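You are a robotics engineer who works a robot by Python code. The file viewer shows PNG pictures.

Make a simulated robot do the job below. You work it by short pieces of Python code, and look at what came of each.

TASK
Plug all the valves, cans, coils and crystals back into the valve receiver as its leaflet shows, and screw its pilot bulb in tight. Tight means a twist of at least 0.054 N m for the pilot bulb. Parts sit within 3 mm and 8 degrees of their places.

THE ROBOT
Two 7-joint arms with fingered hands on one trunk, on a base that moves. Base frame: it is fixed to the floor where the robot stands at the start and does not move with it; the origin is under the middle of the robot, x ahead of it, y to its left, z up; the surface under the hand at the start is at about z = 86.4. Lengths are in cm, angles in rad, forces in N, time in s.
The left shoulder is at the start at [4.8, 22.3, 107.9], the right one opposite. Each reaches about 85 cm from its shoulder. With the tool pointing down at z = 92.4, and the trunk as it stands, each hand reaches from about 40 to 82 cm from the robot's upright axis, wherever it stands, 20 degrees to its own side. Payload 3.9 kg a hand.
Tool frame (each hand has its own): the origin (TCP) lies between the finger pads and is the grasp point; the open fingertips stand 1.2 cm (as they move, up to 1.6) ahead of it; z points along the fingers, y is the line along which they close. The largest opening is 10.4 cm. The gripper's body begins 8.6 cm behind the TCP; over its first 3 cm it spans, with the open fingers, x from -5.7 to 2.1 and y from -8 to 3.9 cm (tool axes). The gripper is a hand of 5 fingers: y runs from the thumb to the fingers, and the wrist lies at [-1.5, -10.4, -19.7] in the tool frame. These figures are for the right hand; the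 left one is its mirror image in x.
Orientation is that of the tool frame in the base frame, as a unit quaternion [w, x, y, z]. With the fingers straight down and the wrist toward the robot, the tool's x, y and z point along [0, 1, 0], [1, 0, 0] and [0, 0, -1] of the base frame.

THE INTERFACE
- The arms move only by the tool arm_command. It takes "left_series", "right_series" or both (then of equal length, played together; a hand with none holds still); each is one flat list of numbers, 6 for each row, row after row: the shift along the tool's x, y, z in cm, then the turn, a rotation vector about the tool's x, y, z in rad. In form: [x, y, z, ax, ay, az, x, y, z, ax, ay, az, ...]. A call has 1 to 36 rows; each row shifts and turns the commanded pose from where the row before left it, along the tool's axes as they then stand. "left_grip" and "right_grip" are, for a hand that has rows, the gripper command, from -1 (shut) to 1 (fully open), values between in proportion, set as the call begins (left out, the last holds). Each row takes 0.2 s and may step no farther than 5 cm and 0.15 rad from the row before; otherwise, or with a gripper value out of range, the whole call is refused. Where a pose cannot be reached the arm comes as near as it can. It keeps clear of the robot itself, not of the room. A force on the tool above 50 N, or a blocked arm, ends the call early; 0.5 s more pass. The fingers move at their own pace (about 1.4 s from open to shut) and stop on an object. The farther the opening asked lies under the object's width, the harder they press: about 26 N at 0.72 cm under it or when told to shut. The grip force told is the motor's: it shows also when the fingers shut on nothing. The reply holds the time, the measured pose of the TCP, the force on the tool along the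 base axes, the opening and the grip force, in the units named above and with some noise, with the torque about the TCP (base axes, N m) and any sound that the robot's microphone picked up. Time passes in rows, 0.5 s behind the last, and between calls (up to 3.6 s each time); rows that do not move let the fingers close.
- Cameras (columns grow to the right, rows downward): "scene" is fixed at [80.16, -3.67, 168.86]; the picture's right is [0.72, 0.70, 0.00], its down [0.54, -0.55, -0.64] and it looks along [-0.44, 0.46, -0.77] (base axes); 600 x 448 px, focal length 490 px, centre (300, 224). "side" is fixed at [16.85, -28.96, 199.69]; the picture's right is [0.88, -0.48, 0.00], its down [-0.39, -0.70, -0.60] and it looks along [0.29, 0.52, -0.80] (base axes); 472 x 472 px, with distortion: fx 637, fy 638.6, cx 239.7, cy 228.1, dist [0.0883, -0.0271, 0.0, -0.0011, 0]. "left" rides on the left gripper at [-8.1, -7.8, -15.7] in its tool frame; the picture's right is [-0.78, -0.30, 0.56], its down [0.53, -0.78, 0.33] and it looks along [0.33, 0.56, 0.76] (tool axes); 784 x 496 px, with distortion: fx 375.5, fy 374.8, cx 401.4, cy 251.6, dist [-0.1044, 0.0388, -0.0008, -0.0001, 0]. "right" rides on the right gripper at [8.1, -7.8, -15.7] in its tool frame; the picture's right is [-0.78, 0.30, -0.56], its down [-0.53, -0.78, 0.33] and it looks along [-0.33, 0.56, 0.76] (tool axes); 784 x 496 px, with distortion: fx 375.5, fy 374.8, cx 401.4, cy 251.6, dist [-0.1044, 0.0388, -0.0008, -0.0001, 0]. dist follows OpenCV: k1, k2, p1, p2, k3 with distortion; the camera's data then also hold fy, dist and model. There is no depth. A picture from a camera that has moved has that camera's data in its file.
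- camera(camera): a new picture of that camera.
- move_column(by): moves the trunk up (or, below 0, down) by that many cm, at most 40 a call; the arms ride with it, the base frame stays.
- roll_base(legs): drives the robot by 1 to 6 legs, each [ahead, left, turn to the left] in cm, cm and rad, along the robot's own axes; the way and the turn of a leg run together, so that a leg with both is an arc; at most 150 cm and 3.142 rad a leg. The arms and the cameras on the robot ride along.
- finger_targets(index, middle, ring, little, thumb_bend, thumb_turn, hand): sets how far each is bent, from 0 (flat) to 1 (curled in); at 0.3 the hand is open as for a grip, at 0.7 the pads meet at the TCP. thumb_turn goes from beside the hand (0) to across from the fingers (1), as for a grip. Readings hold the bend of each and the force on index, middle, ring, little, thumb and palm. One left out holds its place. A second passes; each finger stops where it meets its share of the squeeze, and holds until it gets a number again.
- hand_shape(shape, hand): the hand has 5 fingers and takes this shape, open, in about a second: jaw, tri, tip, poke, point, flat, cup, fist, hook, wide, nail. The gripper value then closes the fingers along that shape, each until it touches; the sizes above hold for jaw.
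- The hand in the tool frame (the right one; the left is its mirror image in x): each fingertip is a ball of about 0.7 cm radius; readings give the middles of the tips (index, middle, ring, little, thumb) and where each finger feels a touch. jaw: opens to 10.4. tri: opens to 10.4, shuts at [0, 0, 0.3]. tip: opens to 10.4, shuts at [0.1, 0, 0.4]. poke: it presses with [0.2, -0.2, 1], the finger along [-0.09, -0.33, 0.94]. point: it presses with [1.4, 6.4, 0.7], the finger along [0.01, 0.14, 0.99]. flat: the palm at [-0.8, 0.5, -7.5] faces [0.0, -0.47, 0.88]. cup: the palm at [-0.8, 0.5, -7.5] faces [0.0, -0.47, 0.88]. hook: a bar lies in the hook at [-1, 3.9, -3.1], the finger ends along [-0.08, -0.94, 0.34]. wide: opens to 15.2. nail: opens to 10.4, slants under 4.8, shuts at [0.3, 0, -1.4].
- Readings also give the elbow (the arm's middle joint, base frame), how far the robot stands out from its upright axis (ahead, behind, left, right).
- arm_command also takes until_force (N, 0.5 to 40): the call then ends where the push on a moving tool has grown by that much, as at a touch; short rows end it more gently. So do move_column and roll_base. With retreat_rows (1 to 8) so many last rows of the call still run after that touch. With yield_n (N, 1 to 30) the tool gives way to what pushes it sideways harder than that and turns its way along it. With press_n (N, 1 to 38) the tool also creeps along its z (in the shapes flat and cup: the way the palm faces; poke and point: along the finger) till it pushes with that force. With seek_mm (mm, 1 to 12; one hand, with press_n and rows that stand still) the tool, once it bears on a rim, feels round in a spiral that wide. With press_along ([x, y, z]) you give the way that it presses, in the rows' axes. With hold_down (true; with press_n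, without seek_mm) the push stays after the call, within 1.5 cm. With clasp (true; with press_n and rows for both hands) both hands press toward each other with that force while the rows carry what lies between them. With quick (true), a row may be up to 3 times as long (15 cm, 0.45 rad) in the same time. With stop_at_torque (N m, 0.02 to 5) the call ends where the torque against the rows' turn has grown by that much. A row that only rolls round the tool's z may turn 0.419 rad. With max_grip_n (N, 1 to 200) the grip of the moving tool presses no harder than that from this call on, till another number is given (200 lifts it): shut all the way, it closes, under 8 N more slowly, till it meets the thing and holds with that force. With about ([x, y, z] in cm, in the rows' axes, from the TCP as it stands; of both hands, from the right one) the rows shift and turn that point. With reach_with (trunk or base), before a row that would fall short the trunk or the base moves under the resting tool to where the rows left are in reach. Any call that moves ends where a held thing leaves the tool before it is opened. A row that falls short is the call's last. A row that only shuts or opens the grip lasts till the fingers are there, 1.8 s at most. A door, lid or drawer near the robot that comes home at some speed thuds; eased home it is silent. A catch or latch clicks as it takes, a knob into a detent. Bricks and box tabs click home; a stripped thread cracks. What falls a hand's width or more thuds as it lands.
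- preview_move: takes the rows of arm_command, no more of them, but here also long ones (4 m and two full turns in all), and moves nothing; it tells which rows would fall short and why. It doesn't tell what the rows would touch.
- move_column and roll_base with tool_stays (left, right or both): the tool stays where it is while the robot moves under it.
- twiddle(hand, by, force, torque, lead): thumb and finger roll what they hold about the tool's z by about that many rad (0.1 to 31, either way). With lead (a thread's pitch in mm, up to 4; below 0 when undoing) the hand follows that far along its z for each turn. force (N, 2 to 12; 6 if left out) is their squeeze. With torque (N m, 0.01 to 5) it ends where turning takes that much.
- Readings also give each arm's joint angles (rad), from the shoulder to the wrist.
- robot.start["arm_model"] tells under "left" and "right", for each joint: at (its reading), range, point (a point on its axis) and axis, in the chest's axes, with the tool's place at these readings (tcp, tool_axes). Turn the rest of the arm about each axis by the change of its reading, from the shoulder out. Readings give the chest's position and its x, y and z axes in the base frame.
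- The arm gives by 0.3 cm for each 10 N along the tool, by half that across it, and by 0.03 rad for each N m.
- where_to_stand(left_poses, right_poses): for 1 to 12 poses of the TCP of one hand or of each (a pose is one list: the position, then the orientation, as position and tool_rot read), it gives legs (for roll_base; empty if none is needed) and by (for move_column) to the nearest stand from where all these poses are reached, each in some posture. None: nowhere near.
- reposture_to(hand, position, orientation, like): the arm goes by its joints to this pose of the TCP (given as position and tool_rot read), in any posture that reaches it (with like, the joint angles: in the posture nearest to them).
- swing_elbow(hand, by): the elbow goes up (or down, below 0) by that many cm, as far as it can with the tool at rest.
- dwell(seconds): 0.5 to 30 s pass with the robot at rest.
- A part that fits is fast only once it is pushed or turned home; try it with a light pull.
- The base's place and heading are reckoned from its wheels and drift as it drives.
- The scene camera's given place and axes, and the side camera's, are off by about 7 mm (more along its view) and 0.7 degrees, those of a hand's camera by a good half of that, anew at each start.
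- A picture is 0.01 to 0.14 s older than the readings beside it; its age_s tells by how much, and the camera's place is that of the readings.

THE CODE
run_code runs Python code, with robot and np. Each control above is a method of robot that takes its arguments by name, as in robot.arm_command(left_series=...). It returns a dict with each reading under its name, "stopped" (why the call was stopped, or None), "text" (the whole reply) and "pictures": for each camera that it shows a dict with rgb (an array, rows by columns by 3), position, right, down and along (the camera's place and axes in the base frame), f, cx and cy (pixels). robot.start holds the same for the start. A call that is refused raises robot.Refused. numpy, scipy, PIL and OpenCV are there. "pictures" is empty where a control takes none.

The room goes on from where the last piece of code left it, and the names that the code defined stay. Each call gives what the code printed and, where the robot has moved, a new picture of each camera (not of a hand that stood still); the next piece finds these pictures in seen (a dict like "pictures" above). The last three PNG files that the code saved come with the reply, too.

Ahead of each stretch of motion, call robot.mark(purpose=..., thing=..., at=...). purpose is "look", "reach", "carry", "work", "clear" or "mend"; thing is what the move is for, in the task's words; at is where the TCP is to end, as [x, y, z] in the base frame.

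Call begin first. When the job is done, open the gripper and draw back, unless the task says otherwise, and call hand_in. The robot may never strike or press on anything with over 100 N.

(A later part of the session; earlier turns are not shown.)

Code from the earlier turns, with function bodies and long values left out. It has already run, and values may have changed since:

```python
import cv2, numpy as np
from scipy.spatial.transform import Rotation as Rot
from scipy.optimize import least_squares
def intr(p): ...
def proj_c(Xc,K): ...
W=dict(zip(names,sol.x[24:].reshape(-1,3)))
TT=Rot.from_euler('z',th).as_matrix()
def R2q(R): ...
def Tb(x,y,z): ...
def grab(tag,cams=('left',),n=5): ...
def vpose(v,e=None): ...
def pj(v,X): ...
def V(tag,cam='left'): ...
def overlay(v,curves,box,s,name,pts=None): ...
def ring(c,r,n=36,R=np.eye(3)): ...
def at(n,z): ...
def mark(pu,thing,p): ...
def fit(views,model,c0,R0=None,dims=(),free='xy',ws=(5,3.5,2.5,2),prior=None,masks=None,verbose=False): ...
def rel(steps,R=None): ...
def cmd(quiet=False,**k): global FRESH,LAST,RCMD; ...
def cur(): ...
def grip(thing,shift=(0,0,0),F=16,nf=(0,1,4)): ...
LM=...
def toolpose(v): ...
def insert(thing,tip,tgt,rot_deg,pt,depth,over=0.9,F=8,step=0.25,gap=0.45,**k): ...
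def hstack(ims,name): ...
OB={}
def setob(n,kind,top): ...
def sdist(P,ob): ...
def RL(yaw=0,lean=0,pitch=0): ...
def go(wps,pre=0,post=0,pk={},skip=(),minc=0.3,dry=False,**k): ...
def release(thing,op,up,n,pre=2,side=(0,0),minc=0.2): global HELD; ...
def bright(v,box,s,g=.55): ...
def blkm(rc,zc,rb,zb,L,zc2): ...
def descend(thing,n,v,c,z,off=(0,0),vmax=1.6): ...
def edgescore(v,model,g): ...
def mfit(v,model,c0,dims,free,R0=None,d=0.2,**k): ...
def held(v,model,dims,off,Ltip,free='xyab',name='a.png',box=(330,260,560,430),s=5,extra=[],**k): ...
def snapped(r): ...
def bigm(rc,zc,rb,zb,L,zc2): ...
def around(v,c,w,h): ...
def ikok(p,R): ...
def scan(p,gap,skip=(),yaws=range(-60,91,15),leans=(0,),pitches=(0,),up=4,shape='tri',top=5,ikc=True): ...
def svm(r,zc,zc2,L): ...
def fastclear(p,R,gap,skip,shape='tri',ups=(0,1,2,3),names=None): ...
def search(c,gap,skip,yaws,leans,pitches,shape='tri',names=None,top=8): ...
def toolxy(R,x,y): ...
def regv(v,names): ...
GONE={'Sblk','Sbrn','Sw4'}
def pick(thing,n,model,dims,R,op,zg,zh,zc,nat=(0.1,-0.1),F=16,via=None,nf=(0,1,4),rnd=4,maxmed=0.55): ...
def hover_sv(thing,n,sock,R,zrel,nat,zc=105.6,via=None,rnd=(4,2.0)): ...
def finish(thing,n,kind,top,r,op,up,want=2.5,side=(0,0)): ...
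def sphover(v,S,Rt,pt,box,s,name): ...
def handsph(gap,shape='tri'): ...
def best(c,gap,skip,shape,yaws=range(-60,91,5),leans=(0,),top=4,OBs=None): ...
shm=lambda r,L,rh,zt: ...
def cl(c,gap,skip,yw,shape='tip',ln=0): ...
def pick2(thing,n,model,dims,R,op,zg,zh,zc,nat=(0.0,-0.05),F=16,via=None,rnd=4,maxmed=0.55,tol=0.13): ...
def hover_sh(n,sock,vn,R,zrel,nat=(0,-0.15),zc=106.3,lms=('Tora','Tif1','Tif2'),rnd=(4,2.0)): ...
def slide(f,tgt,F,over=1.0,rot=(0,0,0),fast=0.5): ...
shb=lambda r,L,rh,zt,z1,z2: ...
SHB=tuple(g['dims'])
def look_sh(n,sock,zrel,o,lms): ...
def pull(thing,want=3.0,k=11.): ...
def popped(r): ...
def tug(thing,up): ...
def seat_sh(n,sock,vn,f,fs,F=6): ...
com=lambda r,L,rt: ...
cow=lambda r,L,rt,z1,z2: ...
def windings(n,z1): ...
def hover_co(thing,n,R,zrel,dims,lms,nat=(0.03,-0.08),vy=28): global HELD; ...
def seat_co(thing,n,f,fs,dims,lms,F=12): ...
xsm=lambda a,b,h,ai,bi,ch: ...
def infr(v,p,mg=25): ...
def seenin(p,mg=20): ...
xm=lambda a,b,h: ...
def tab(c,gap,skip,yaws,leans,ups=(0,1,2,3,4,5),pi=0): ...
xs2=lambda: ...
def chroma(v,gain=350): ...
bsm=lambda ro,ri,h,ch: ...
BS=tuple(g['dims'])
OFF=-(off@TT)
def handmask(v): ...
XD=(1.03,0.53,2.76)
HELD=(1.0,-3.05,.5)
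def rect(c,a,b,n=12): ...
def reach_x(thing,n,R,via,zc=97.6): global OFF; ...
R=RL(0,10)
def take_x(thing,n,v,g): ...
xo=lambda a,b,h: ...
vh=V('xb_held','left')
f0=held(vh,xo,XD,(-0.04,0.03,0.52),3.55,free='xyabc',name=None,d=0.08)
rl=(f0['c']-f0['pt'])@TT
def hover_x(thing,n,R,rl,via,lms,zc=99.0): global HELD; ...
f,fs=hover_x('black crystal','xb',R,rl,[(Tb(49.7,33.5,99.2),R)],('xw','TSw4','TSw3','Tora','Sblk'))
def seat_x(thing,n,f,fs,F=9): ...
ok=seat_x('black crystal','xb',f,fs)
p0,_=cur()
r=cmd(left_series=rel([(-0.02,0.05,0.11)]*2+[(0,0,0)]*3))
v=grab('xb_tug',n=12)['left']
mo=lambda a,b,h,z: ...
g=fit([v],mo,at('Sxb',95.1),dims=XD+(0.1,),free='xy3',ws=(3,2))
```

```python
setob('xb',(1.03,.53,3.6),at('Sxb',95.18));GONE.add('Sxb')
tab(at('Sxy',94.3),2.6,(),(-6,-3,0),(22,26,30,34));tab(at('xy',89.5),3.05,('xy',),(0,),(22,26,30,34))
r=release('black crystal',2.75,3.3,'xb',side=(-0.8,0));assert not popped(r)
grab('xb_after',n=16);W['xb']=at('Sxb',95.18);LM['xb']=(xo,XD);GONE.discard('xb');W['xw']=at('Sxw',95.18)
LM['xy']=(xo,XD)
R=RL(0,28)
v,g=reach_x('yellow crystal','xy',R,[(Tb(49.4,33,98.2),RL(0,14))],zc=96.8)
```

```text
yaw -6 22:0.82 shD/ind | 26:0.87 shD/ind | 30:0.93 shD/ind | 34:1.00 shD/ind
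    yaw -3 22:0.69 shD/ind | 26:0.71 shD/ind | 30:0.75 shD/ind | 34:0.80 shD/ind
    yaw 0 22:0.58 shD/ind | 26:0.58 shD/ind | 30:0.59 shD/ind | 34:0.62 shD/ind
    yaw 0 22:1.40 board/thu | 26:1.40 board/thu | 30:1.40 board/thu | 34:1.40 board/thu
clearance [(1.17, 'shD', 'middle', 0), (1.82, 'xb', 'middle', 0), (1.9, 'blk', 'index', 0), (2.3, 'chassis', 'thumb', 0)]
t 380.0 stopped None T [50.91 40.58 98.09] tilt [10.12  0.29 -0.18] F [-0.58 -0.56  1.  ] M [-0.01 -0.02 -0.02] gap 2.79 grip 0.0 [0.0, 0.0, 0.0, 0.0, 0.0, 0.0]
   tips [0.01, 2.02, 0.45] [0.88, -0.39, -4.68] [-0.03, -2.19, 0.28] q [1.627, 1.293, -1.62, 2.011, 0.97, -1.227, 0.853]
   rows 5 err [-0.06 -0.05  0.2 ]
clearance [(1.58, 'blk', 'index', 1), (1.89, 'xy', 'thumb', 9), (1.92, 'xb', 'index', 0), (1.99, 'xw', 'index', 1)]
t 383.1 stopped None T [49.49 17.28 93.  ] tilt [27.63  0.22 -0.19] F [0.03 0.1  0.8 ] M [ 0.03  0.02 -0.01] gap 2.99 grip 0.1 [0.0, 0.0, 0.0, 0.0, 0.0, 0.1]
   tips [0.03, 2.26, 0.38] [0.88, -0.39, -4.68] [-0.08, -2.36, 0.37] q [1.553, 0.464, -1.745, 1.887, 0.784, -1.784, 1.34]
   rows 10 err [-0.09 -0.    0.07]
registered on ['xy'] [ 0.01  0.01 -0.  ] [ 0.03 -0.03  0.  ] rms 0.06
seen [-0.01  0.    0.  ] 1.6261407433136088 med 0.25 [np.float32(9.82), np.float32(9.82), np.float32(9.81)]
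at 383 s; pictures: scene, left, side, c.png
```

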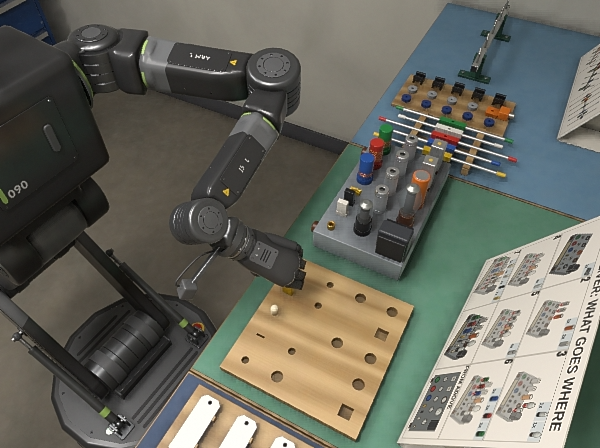

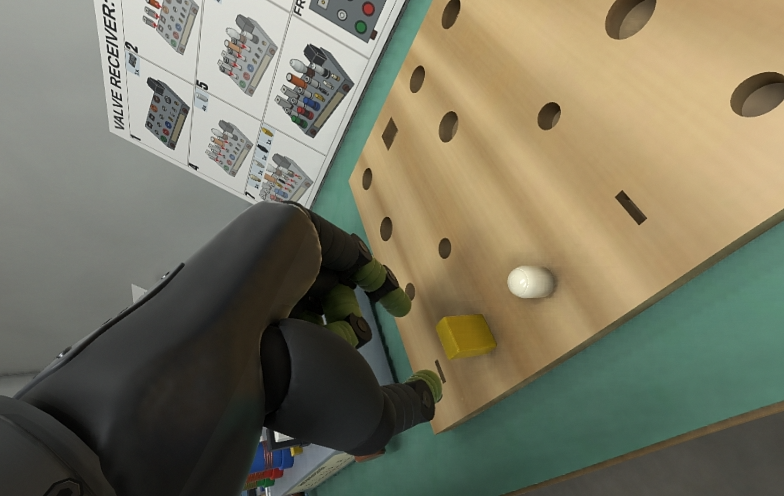

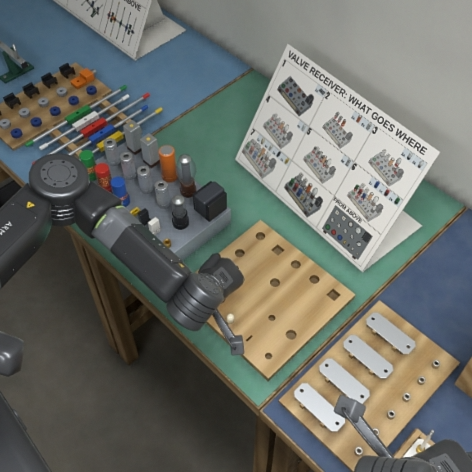

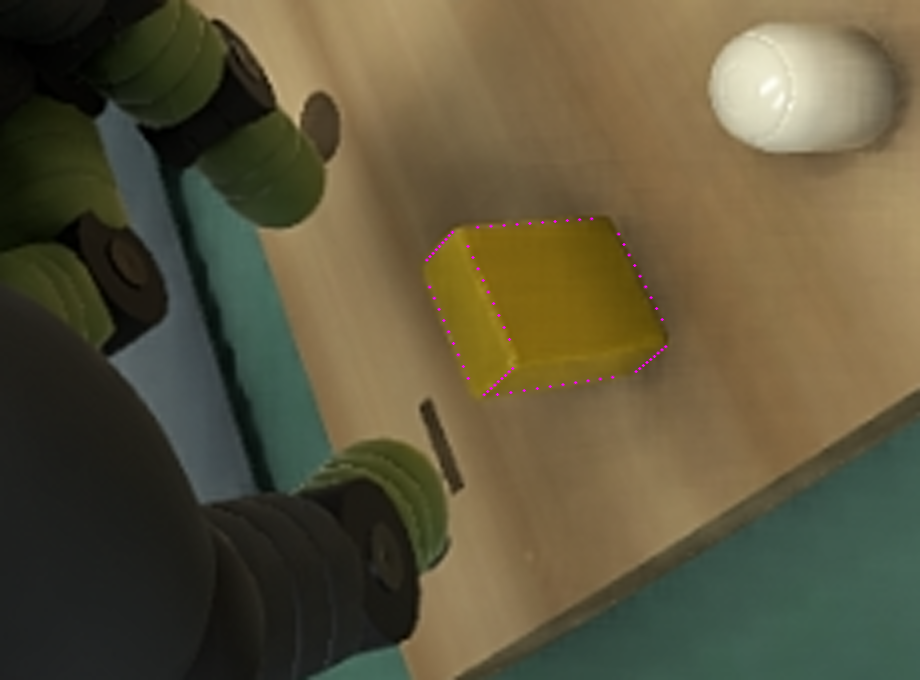

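```python
def take_x(thing,n,v,g):
    descend(thing,n,v,g['c'],89.5+OFF[2],off=OFF[:2],vmax=1.4)
    v=grab(n+'_pre',n=12)['left'];v['noindex']=True
    g,sc=mfit(v,xo,W[n],XD,'xy',d=0.1);rl=(g['c']-toolpose(v)[1])@TT
    sh=(rl+OFF)*[1,1,0];print('rel',rl,'shift',sh,'med %.2f'%g['med'],(g['c']-W[n])@TT)
    overlay(v,g['pts'],(350,280,480,410),6,'b.png')
    if abs(sh[1])<0.1 and abs(sh[0])<0.2: sh*=0
    assert np.linalg.norm(sh)<0.4
    assert grip(thing,sh,F=14,nf=(0,4))
    v=grab(n+'_held',n=12)['left'];v['noindex']=True
    f=held(v,xo,XD,rl-sh,3.55,free='xyabc',name=None,d=0.08)
    hstack([overlay(v,f['pts'],(370,290,470,400),7,None),bright(v,(370,290,470,400),7,.6)],'c.png')
    return f,(f['c']-f['pt'])@TT
f0,rl=take_x('yellow crystal','xy',v,g)
```

```text
clearance [(1.38, 'board', 'thumb', 2), (1.53, 'xy', 'middle', 2), (3.81, 'bulb', 'thumb', 2)]
t 384.1 stopped None T [49.6  17.12 89.75] tilt [27.63  0.22 -0.19] F [ 0.38 -0.11 -0.2 ] M [-0.03  0.03  0.01] gap 2.99 grip 0.0 [0.0, 0.1, 0.0, 0.1, 0.0, 0.0]
   tips [0.03, 2.26, 0.38] [0.88, -0.39, -4.68] [-0.08, -2.36, 0.37] q [1.506, 0.447, -1.794, 1.854, 0.733, -1.74, 1.375]
   rows 3 err [ 0.02 -0.14  0.03]
rel [0.01 0.26 0.47] shift [0.05 0.12 0.  ] med 0.27 [0.05 0.02 0.  ]
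t 385.5 stopped None T [49.76 17.45 89.76] tilt [27.63  0.22 -0.19] F [ 0.52 -0.36  0.7 ] M [ 0.04 -0.01 -0.03] gap 1.7 grip 13.6 [12.6, 0.0, 0.1, 0.0, 12.6, 0.0]
   tips [0.0, 1.43, 0.41] [0.86, -0.34, -5.23] [0.08, -1.63, 0.22] q [1.506, 0.452, -1.794, 1.852, 0.731, -1.737, 1.37]
    {'left_mean force': [0.1, -0.17, 0.07], 'left_touch': [[0.04, 0.95, 0.4], None, None, None, [0.03, -1.1, 0.24]]}
held: top [49.7  17.57 90.33] rel [0.05 0.21 0.47] tilt [-2.78  1.53  1.23] tip [49.61 17.4  86.78] med 0.12 n 53 [np.float32(9.98), np.float32(9.98), np.float32(9.98), np.float32(9.98), np.float32(9.98)]
at 386 s; pictures: scene, left, side, b.png, c.png
```

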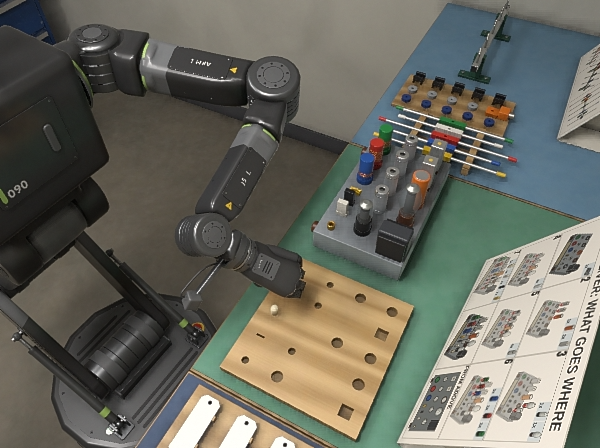

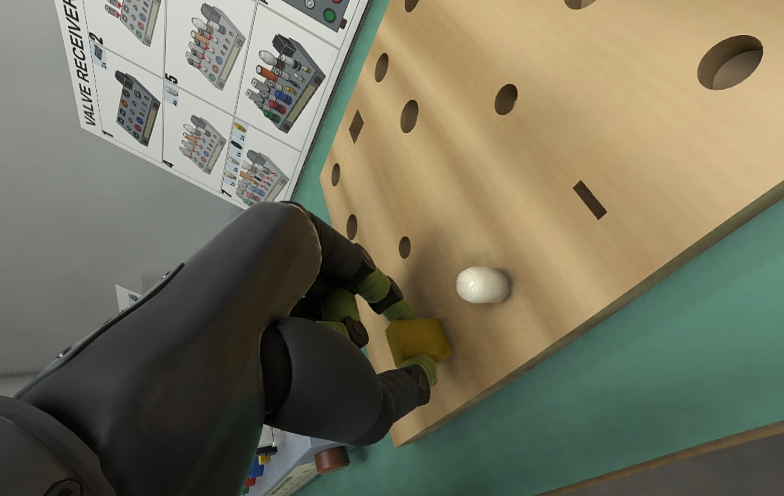

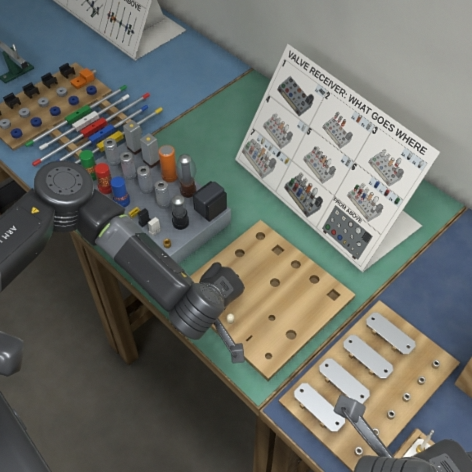

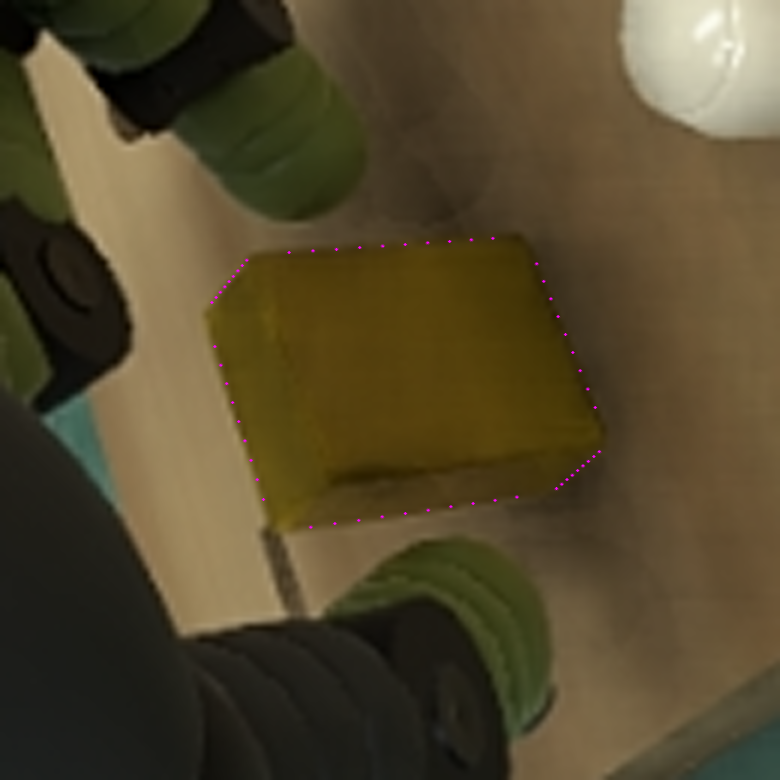

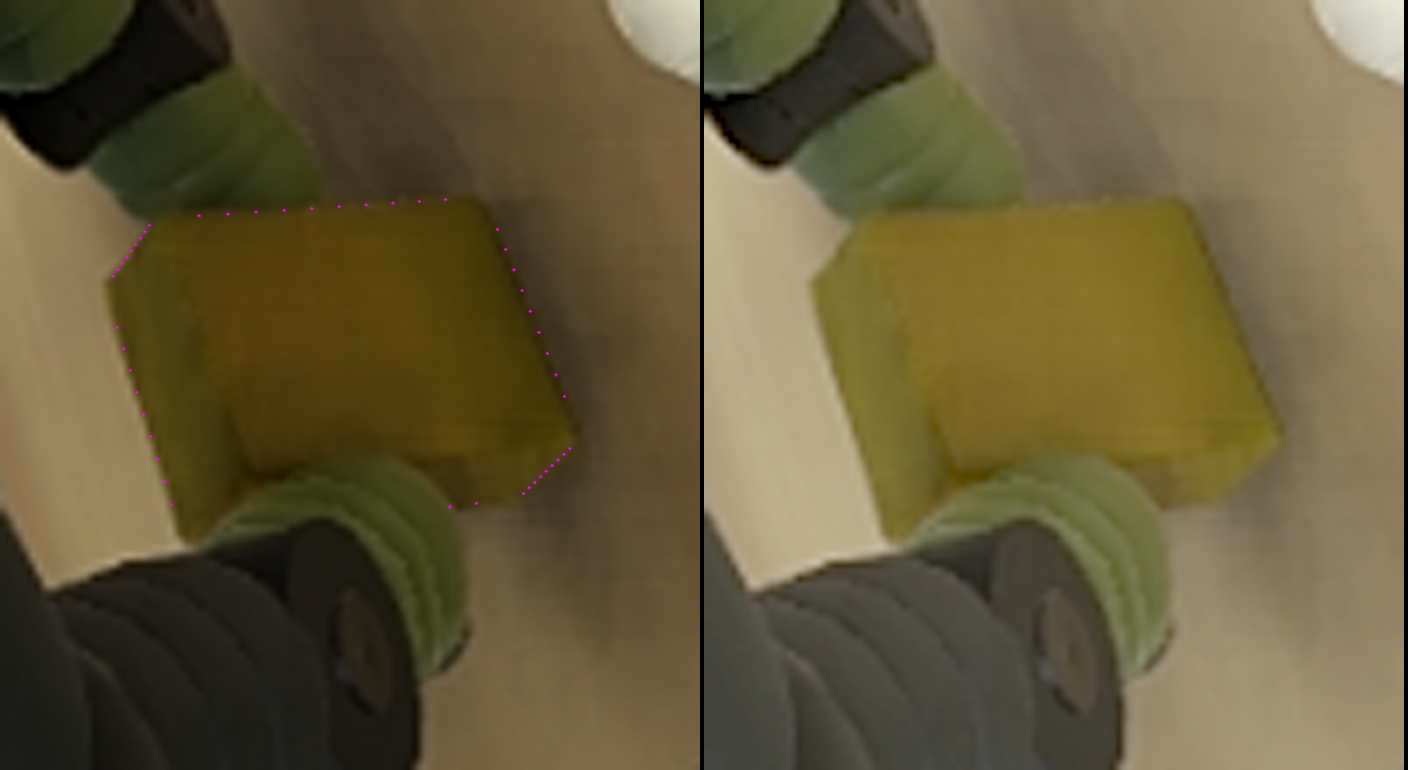

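```python
vp=V('xy_pre','left');gp=fit([vp],xo,W['xy'],dims=XD,free='xy02',ws=(2.5,2));print(gp['dims'],gp['med']);XD0=XD;XD=tuple(gp['dims'])
f0=held(V('xy_held','left'),xo,XD,(0,0.14,0.5),3.55,free='xyabc',name=None,d=0.08);rl=(f0['c']-f0['pt'])@TT
f,fs=hover_x('yellow crystal','xy',R,rl,[(Tb(49.5,35,99.3),R)],('xw','xb'),zc=99.2)
```

```text
[1.03 0.53 2.77] 0.2657272644625187
held: top [49.67 17.51 90.36] rel [0.02 0.15 0.5 ] tilt [-1.65  0.74  0.8 ] tip [49.62 17.41 86.81] med 0.05 n 53 [np.float32(9.99), np.float32(9.99), np.float32(9.99), np.float32(9.99), np.float32(9.99)]
clearance [(0.9, 'xb', 'held', 12), (1.04, 'xw', 'held', 9), (1.19, 'shD', 'index', 15), (1.52, 'chassis', 'held', 15)]
t 389.8 stopped None T [51.63 43.89 96.05] tilt [27.77  0.04 -0.19] F [0.17 0.58 0.3 ] M [ 0.01 -0.    0.  ] gap 1.56 grip 13.9 [12.9, 0.0, 0.0, 0.0, 12.9, 0.0]
   tips [0.0, 1.43, 0.41] [0.75, -0.28, -5.91] [0.08, -1.63, 0.22] q [1.62, 1.206, -1.744, 1.995, 0.716, -1.37, 0.853]
    {'left_touch': [[0.01, 1.01, 0.37], None, None, None, [0.03, -1.11, 0.33]]}
   rows 16 err [ 0.08  0.15 -0.03]
registered on ['xw', 'xb'] [0.01 0.02 0.01] [ 0.13 -0.07 -0.14] rms 0.51
held: top [51.58 43.91 96.54] rel [0.02 0.17 0.5 ] tilt [-0.91  1.89 -0.24] tip [51.46 43.85 92.99] med 0.24 n 52 [np.float32(10.0), np.float32(10.0), np.float32(10.0), np.float32(10.0), np.float32(10.0)]
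socket [51.62 43.91 92.34] [51.56 43.91 92.34] 0.6237983926383086 60
at 390 s; pictures: scene, left, side, a.png
```

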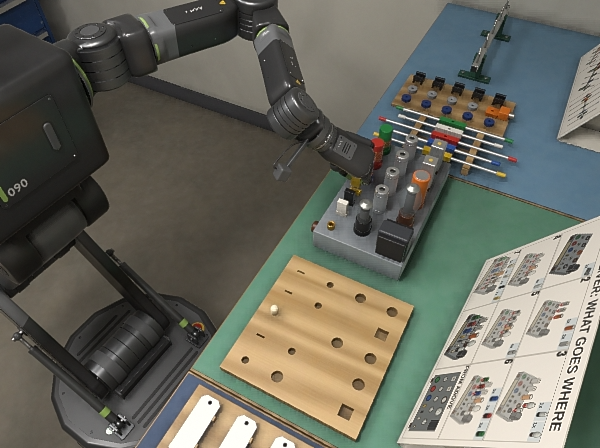

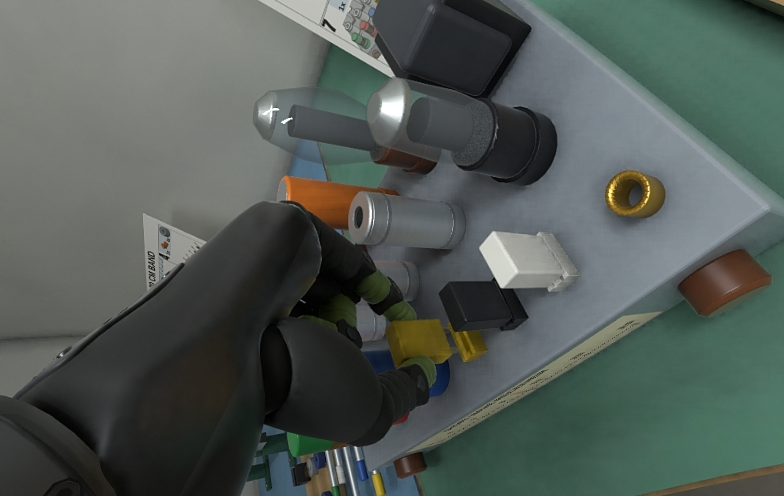

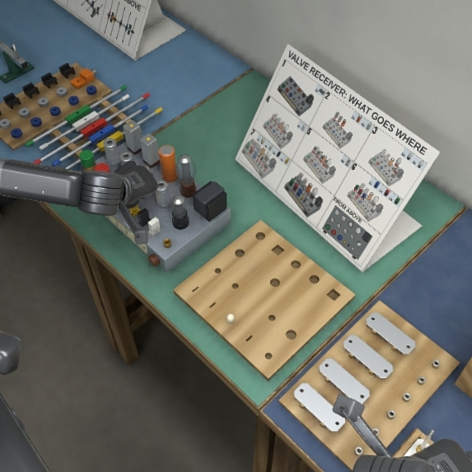

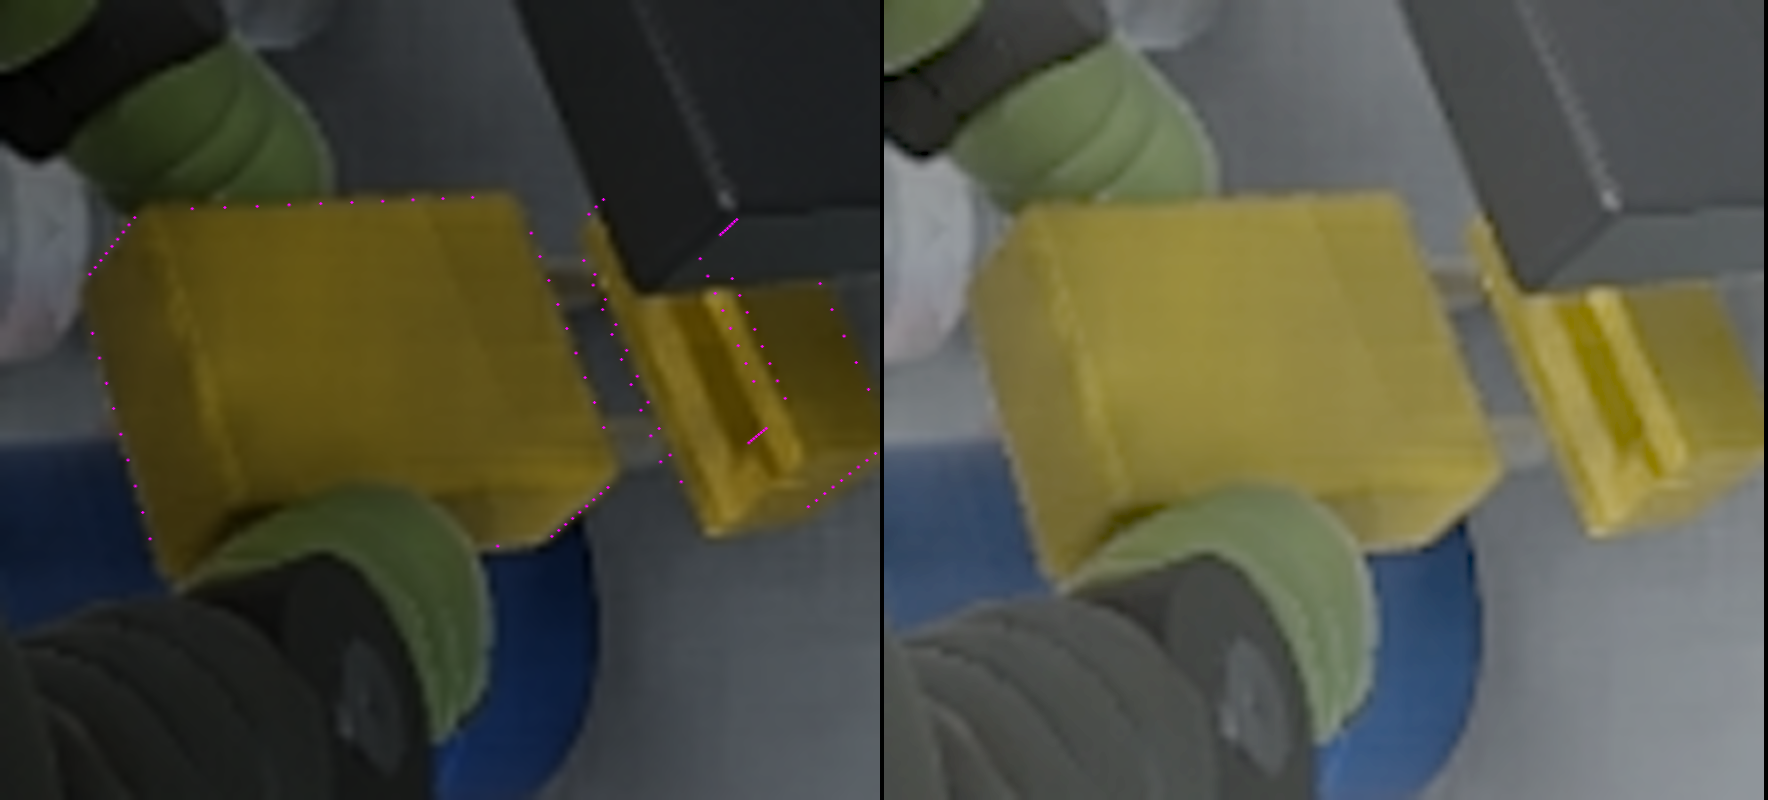

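```python
def regfit(v,items,sr=.003,st=.25,it=3,verbose=True):
    """items: list of (name,view-for-edges maker,model,dims,centre,masks); iterates landmark fits and the pose"""
    v.pop('de',None)
    for k in range(it):
        X=[];U=[];N=[]
        for nm,mkv,mo,dm,c,ms in items:
            g=fit([mkv(v)],mo,c,dims=dm,free='xy',ws=(4,2.5,2) if k==0 else (2.5,2),masks=ms)
            if g['med']<0.5 and g['n']>18: X.append(c);U.append(pj(v,g['c'][None])[0]);N.append(nm)
        X=np.array(X);U=np.array(U);v.pop('de',None);R_,t=vpose(v)
        def ff(d): return np.r_[((proj_c((X-t-R_@d[3:])@(R_@Rot.from_rotvec(d[:3]).as_matrix()),intr(v))-U)/.35).ravel(),d[:3]/sr,d[3:]/st]
        so=least_squares(ff,np.zeros(6),loss='soft_l1');v['de']=so.x
    if verbose: print(v['tag'],'rot',np.degrees(so.x[:3]),'shift bench',(R_@so.x[3:])@TT,{n:np.round(e*.35,1).tolist() for n,e in zip(N,so.fun[:-6].reshape(-1,2))})
hole=lambda r:[('c',0,r,'all')]
slot=lambda a,b:[('box',-.01,0,a,b,True)]
ZB=87.5;idv=lambda v:v
BH=[('v3',55.91,7.08,.68),('v2',55.91,17.48,.68),('v1',55.91,22.68,.68),('red',55.91,1.88,1.03),('grn',62.32,12.28,1.03),('blu',62.32,22.68,1.03),('ora',68.72,12.28,1.03),('blk',68.72,7.08,1.03),('big',68.72,22.68,1.03),('v4',49.51,1.88,.68)]
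def boarditems(v):
    its=[(n,idv,hole,(r,),Tb(x,y,ZB),None) for n,x,y,r in BH if infr(v,Tb(x,y,ZB),14)]
    its+=[(n,idv,slot,(.8,.2),Tb(49.51,y,ZB),None) for n,y in (('sb',7.08),('sw',22.68)) if infr(v,Tb(49.51,y,ZB),14) and v['tag'][:2]=='xy']
    return its
for t in ('xy_hover','xy_pre','xy_held'):
    vv_=V(t,'left');regfit(vv_,boarditems(vv_))
    g=fit([vv_],xo,Tb(49.51,17.48,90.36),dims=XD,free='xz' if t!='xy_held' else 'xzab',ws=(3,2));print('   crystal',g['c']@TT,np.degrees(g['x'][3:5]),g['med'],'rel',(g['c']-toolpose(vv_)[1])@TT)
vv_=V('xy_held','left');overlay(vv_,[ring(Tb(x,y,ZB),r) for n,x,y,r in BH]+[rect(Tb(49.51,7.08,ZB),.8,.2)],(330,0,784,330),3.5,'a.png');
```

```text
xy_hover rot [ 0.    0.04 -0.06] shift bench [-0.03 -0.1  -0.  ] {'v3': [-0.0, 0.0], 'v2': [0.0, -0.0], 'v1': [0.0, 0.1], 'grn': [-0.0, -0.0], 'blu': [-0.0, 0.0], 'ora': [0.0, 0.0], 'big': [-0.0, 0.0], 'v4': [0.1, -0.0], 'sb': [-0.2, -0.0], 'sw': [0.1, -0.1]}
   crystal [49.52 17.48 90.31] [0. 0.] 0.38386904909158204 rel [ 0.08  0.19 -2.8 ]
xy_pre rot [-0.03 -0.01 -0.05] shift bench [-0.08 -0.07 -0.02] {'v3': [0.2, -0.1], 'v2': [-0.1, -0.1], 'v1': [0.1, 0.3], 'grn': [0.1, -0.2], 'ora': [0.1, -0.2], 'big': [-0.1, -0.0], 'v4': [-0.2, 0.0], 'sb': [0.0, -0.0], 'sw': [0.1, 0.5]}
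   crystal [49.51 17.48 90.32] [0. 0.] 0.31369281457332865 rel [0.03 0.3  0.45]
xy_held rot [ 0.06 -0.07  0.07] shift bench [-0.07 -0.02 -0.03] {'v3': [0.1, -0.0], 'v2': [-0.1, -0.0], 'v1': [0.0, 0.2], 'grn': [0.0, -0.1], 'ora': [0.1, -0.1], 'big': [-0.1, -0.0], 'v4': [-0.1, 0.0], 'sb': [0.0, 0.0]}
   crystal [49.61 17.48 90.36] [-1.6   0.41] 0.08514714372744814 rel [0.   0.13 0.51]
at 390 s; pictures: a.png
```

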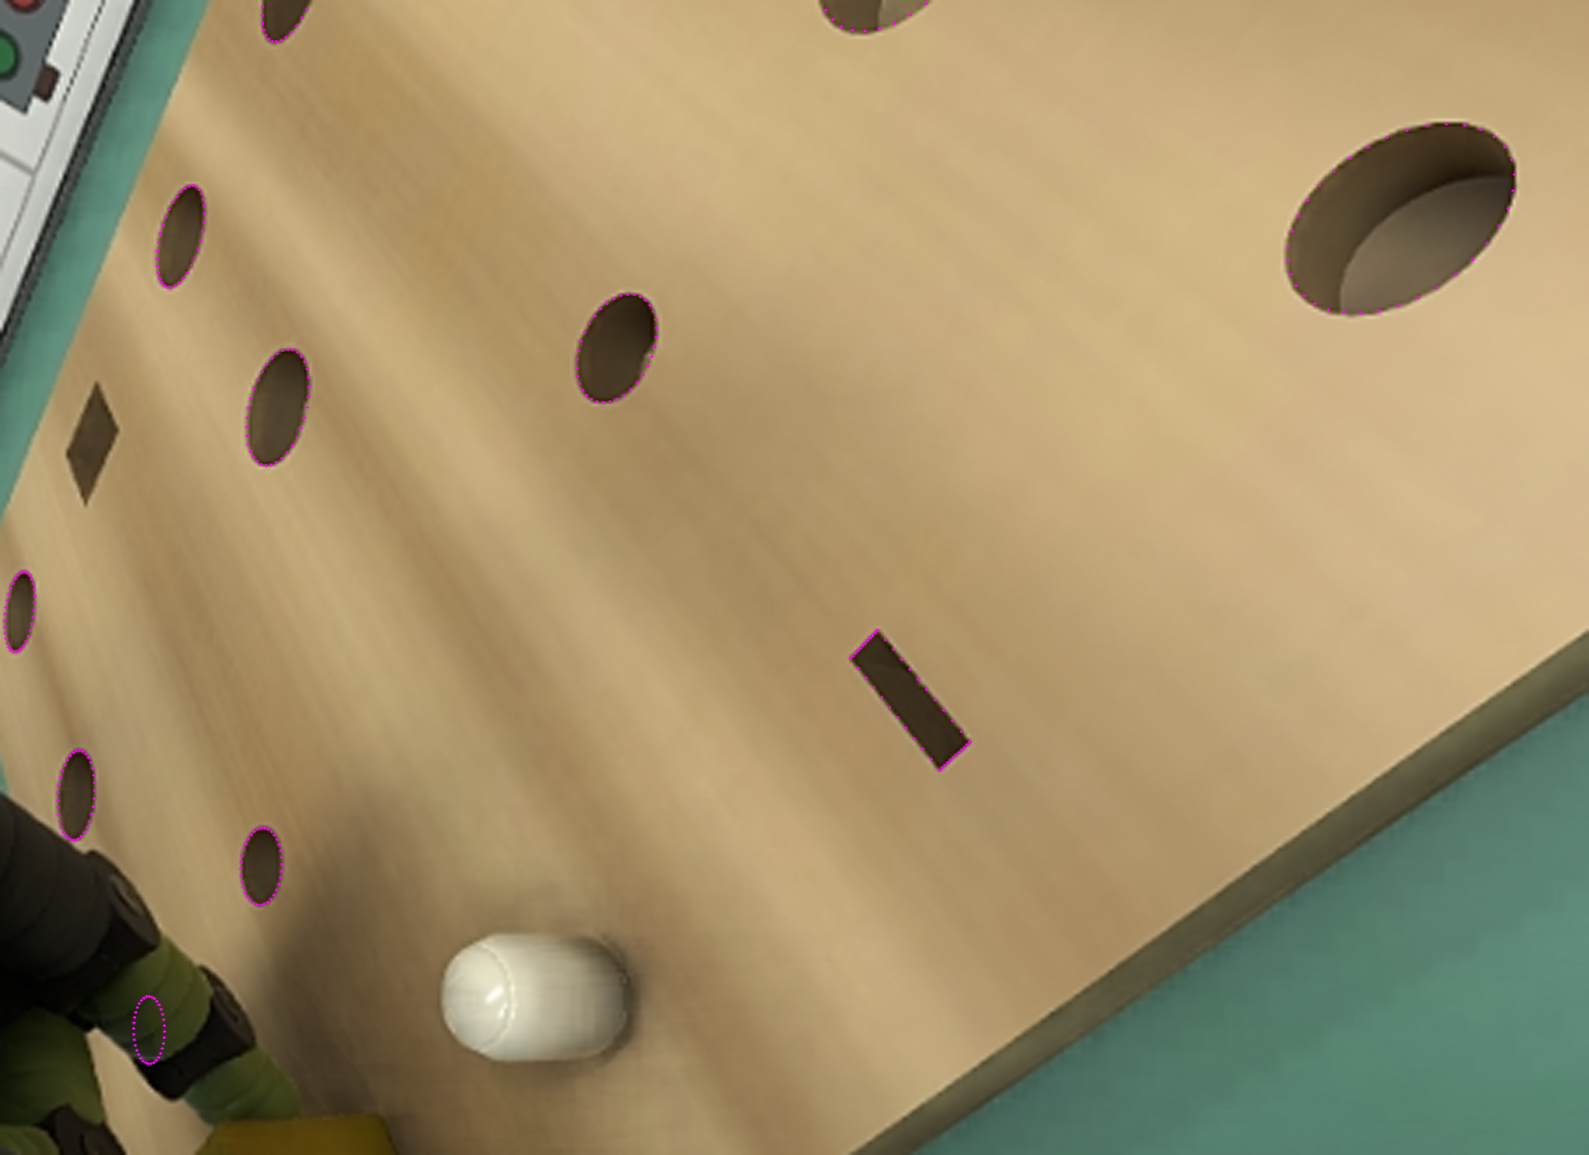

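```python
blkm=lambda:[('c',-1.09,1.81,'near')]
xsz=lambda:[('box',-2.76,0,1.03,.53),('box',-3.62,-2.82,1.19,.595)]
def chitems(v,xs=(),bulb=False):
    its=[i for i in boarditems(v)]
    its+=[('Sblk',idv,blkm,(),at('Sblk',92.61),None)]
    its+=[(n,idv,xsz,(),at('S'+n,95.14),None) for n in xs]
    if infr(v,W['TSw4'],6): its+=[('TSw4',idv,shb,SHB,at('Sw4',97.7),None)]
    if bulb: its+=[('Sbulb',idv,bso,BS,W['Sbulb'],None)]
    return its
vs=[]
for t,xs in (('xw_ins',()),('xw_low',()),('xw_after',('xw',)),('xb_ins',('xw',)),('xb_tug',('xw',)),('xb_after',('xw','xb'))):
    vv_=V(t,'left');vv_['noindex']=False;regfit(vv_,chitems(vv_,xs));vs.append(vv_)
bso=lambda ro,ri,h,ch:[('c',-0.12,ro,'far'),('s',-.25,-h+.1,ro,ro),('c',-h,ro,'near'),('c',-h,ri,'far'),('c',-ch,ri,'near')]
def blue(v):
    q=dict(v);q['rgb']=np.repeat(np.minimum(v['rgb'][...,2:3],np.minimum(255,2.5*np.maximum(v['rgb'][...,2:3].astype(int)-0.55*v['rgb'][...,0:1],0))).astype(np.uint8),3,2);return q
g=fit([blue(v) for v in vs],bso,Tb(51.12,32.68,92.72),dims=(.8,.52,1.2,.25),free='xyz0123',ws=(2.5,2,1.5));print(g['c']@TT,g['dims'],g['med'])
ims=[]
for i in (0,3,5):
    c=pj(vs[i],g['c'][None])[0];x0=int(np.clip(c[0]-30,0,724));y0=int(np.clip(c[1]-30,0,436));ims.append(np.vstack([overlay(vs[i],[g['pts'][i]],(x0,y0,x0+60,y0+60),9,None),overlay(blue(vs[i]),[],(x0,y0,x0+60,y0+60),9,None)]))
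hstack(ims,'a.png');GB=g
```

```text
xw_ins rot [ 0.02 -0.01  0.03] shift bench [-0.08 -0.02  0.07] {'v2': [-0.0, 0.1], 'v1': [0.1, 0.0], 'grn': [-0.1, -0.0], 'blu': [0.1, -0.0], 'ora': [0.0, -0.0], 'blk': [-0.1, 0.0], 'big': [0.1, -0.1], 'Sblk': [-0.1, -0.0]}
xw_low rot [ 0.02 -0.01  0.01] shift bench [-0.04 -0.07  0.13] {'v2': [-0.0, 0.0], 'v1': [0.1, 0.0], 'grn': [-0.1, 0.0], 'blu': [0.1, -0.1], 'ora': [0.0, -0.0], 'blk': [-0.1, 0.0], 'big': [0.1, -0.1], 'Sblk': [-0.1, 0.0]}
xw_after rot [ 0.06 -0.01 -0.03] shift bench [-0.07 -0.07  0.14] {'v3': [-0.2, 0.0], 'v2': [0.0, -0.0], 'v1': [0.2, 0.0], 'grn': [-0.0, -0.0], 'blu': [0.1, -0.0], 'ora': [0.1, -0.0], 'blk': [0.0, -0.0], 'big': [0.1, -0.0], 'Sblk': [-0.2, 0.0], 'xw': [-0.0, 0.1]}
xb_ins rot [-0.04 -0.15 -0.02] shift bench [ 0.   -0.05  0.08] {'v1': [0.0, 0.2], 'blu': [-0.0, -0.1], 'Sblk': [-0.1, 0.1], 'xw': [0.3, -0.3], 'TSw4': [-0.2, 0.1]}
xb_tug rot [ 0.04 -0.01  0.01] shift bench [-0.01 -0.01  0.12] {'v1': [0.0, 0.1], 'blu': [-0.0, -0.1], 'Sblk': [-0.0, -0.0]}
xb_after rot [ 0.06 -0.01  0.02] shift bench [ 0.01 -0.08 -0.11] {'v1': [0.1, 0.1], 'blu': [-0.0, -0.0], 'big': [-0.0, -0.1], 'Sblk': [-0.2, 0.1], 'xw': [0.1, -0.1], 'xb': [0.0, -0.1]}
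[51.16 32.66 92.6 ] [0.76 0.58 1.38 0.29] 0.28059231249142425
at 390 s; pictures: a.png
```

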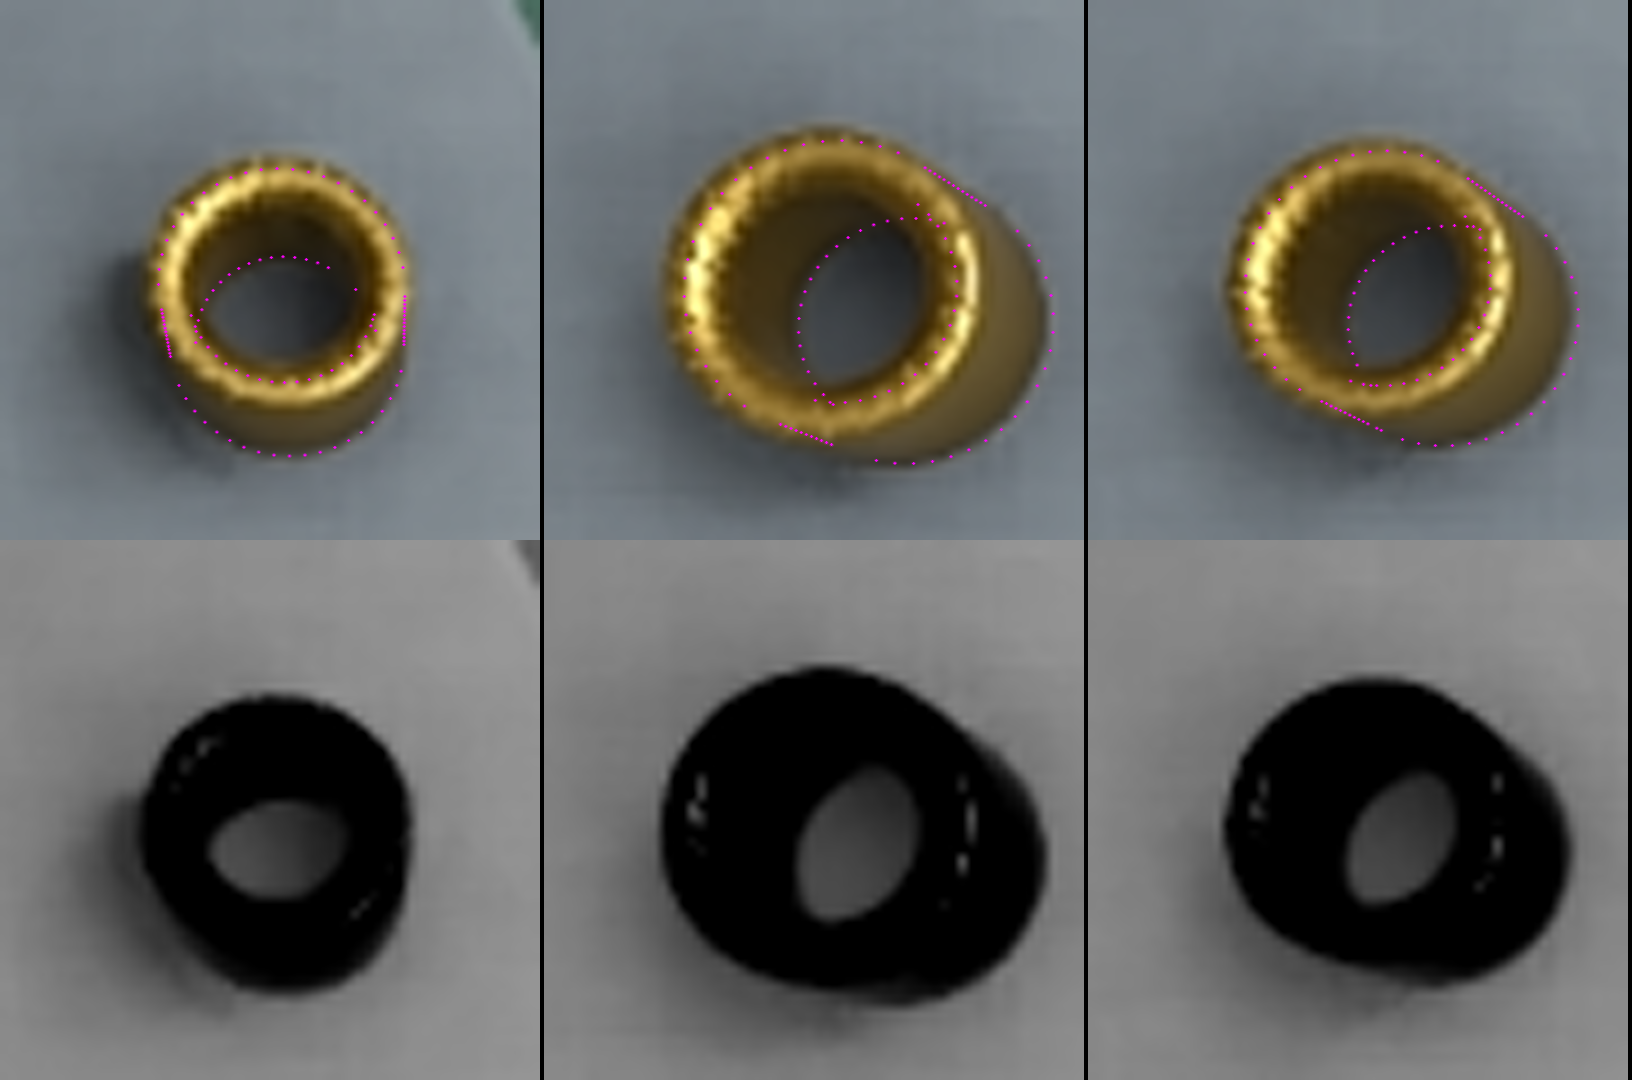

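```python
print([k for k in vs[0].keys()])
keep=('position','right','down','along','f','cx','cy','fy','dist','model','tag','cam','last','de','noindex','psd')
def remake(v,im):
    q={k:v[k] for k in keep if k in v};q['rgb']=np.repeat(np.clip(im,0,255)[...,None],3,2).astype(np.uint8);return q
def blue(v):
    im=v['rgb'].astype(float);return remake(v,60+2.0*np.clip(im[...,2]-0.8*im[...,0],-12,100)+0.5*0)
bso=lambda ro,rb,ri,h,ch,zt:[('c',-zt,ro,'far'),('c',-h,rb,'near'),('c',-h,ri,'far'),('c',-ch,ri,'near')]
g=fit([blue(v) for v in vs],bso,Tb(51.12,32.68,92.72),dims=(.82,.75,.52,1.2,.25,.14),free='xyz01234',ws=(2.5,2,1.5),prior={'3':.05});print(g['c']@TT,g['dims'],g['med'])
ims=[]
for i in (0,3,5):
    c=pj(vs[i],g['c'][None])[0];x0=int(np.clip(c[0]-30,0,724));y0=int(np.clip(c[1]-30,0,436));ims.append(np.vstack([overlay(vs[i],[g['pts'][i]],(x0,y0,x0+60,y0+60),9,None),overlay(blue(vs[i]),[g['pts'][i]],(x0,y0,x0+60,y0+60),9,None)]))
hstack(ims,'a.png');GB=g
```

```text
['position', 'right', 'down', 'along', 'f', 'cx', 'cy', 'fy', 'dist', 'model', 'age_s', 'rgb', 'psd', 'tag', 'cam', 'last', 'noindex', 'obs', 'f32', 'de']
[51.14 32.69 92.76] [0.83 0.81 0.45 1.18 0.26 0.14] 0.12799444664428122
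at 390 s; pictures: a.png
```

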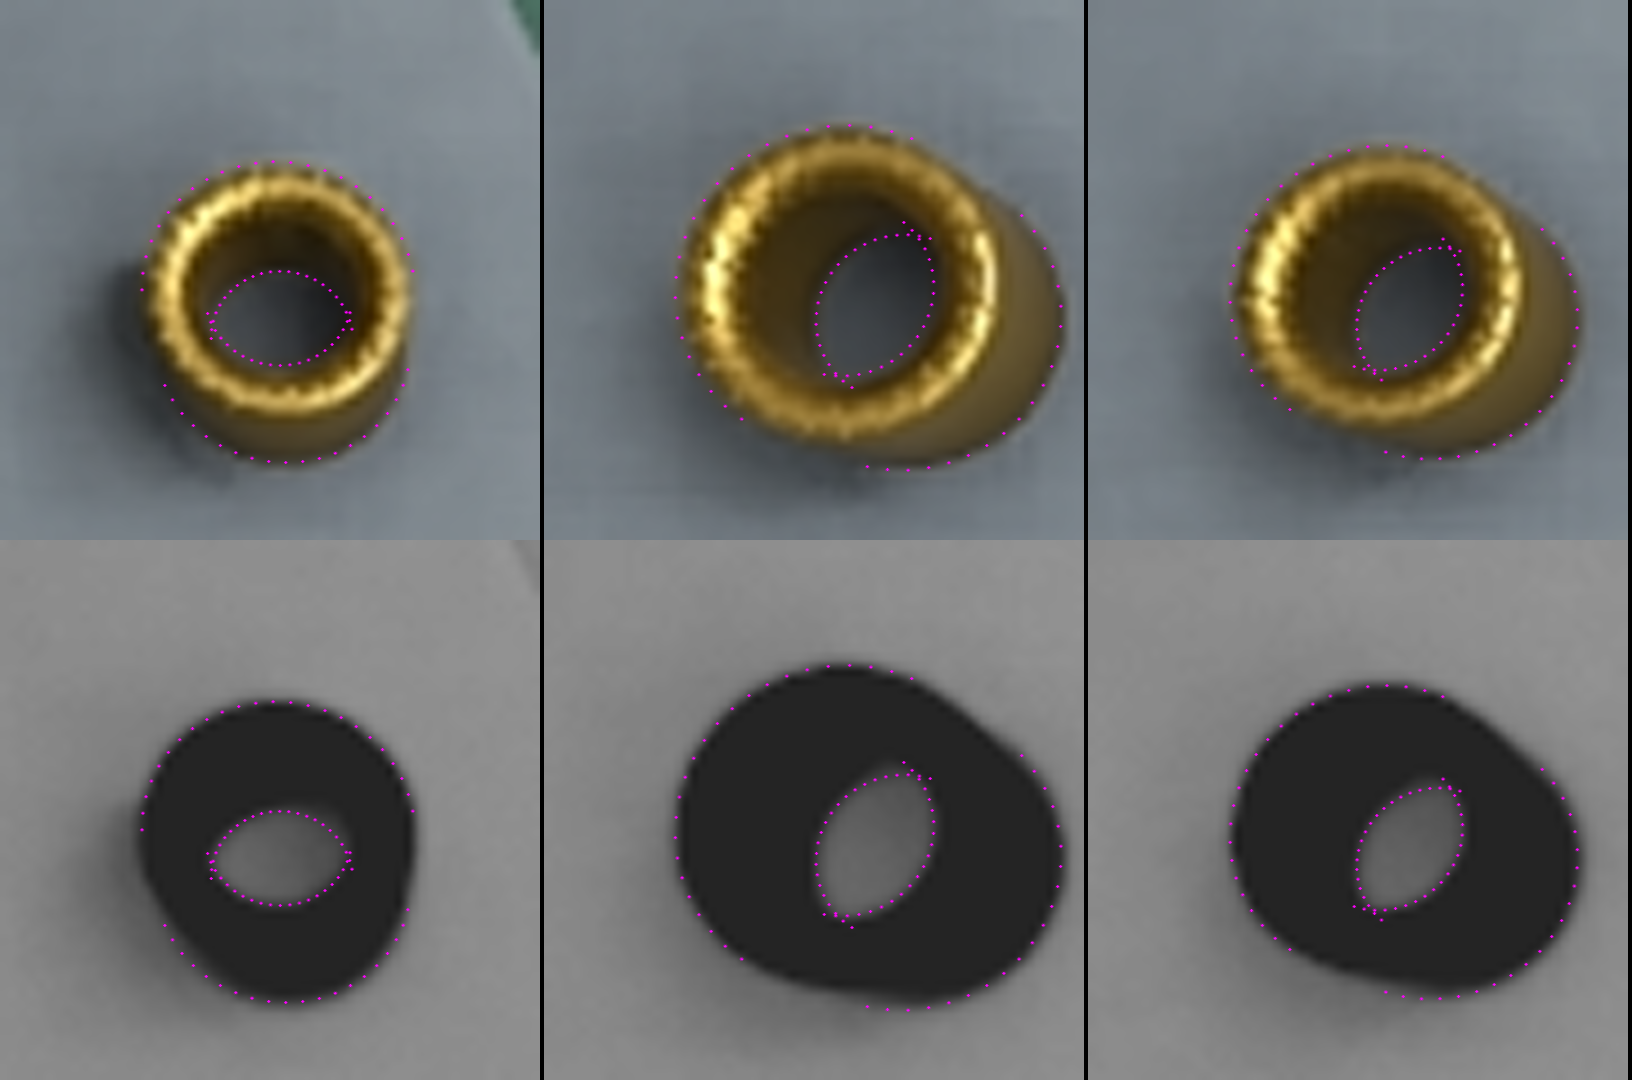

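```python
W['Sbulb']=GB['c'];BS=tuple(GB['dims'])
def chitems(v,xs=(),bulb=False):
    its=[i for i in boarditems(v) if i[0] not in('sb','sw')]
    its+=[('Sblk',idv,blkm,(),at('Sblk',92.61),None)]
    its+=[(n,idv,xsz,(),at('S'+n,95.14),None) for n in xs]
    if infr(v,W['TSw4'],6): its+=[('TSw4',idv,shb,SHB,at('Sw4',97.7),None)]
    if bulb: its+=[('Sbulb',blue,bso,BS,W['Sbulb'],None)]
    return its
v=V('xy_ins','left');regfit(v,chitems(v,('xw','xb'),True))
f=held(v,xo,XD,(0.01,0.17,0.48),3.55,free='xyabc',name=None,d=0.08)
def bmask(v,c,R_,a,b,h):
    mk=np.zeros(v['rgb'].shape[:2],np.uint8);P=np.array([[i*a,j*b,z] for i in(-1,1) for j in(-1,1) for z in(0,-h)])@R_.T+c
    cv2.fillConvexPoly(mk,cv2.convexHull(pj(v,P).round().astype(np.int32)),1);return cv2.dilate(mk,np.ones((5,5),np.uint8))
fs=fit([v],lambda:[('box',-.82,0,1.19,.595)],W['Sxy'],free='xy',masks=[bmask(v,f['c'],f['R'],1.05,.55,2.8)|bmask(v,at('Sxb',95.14),TT,1.05,.55,2.8)],ws=(2.5,2));print('socket',fs['c']@TT,fs['med'],fs['n'])
pins=np.array([[x,0,z] for x in (-.6,.6) for z in np.linspace(-2.8,-3.55,5)])@f['R'].T+f['c']
hstack([overlay(v,f['pts']+fs['pts']+[pins],(380,300,495,390),8,None),bright(v,(380,300,495,390),8,.55)],'a.png')
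```

```text
xy_ins rot [ 0.02  0.01 -0.02] shift bench [-0.07 -0.17 -0.03] {'Sblk': [-0.1, 0.0], 'xw': [-0.1, 0.0], 'xb': [0.1, -0.1], 'Sbulb': [0.1, 0.0]}
held: top [51.59 43.96 96.52] rel [0.04 0.21 0.48] tilt [-1.44  2.16 -0.76] tip [51.46 43.87 92.97] med 0.16 n 52 [np.float32(10.0), np.float32(10.0), np.float32(10.0), np.float32(10.0), np.float32(10.0)]
socket [51.56 43.9  92.34] 0.12494692041196123 23
at 390 s; pictures: a.png
```

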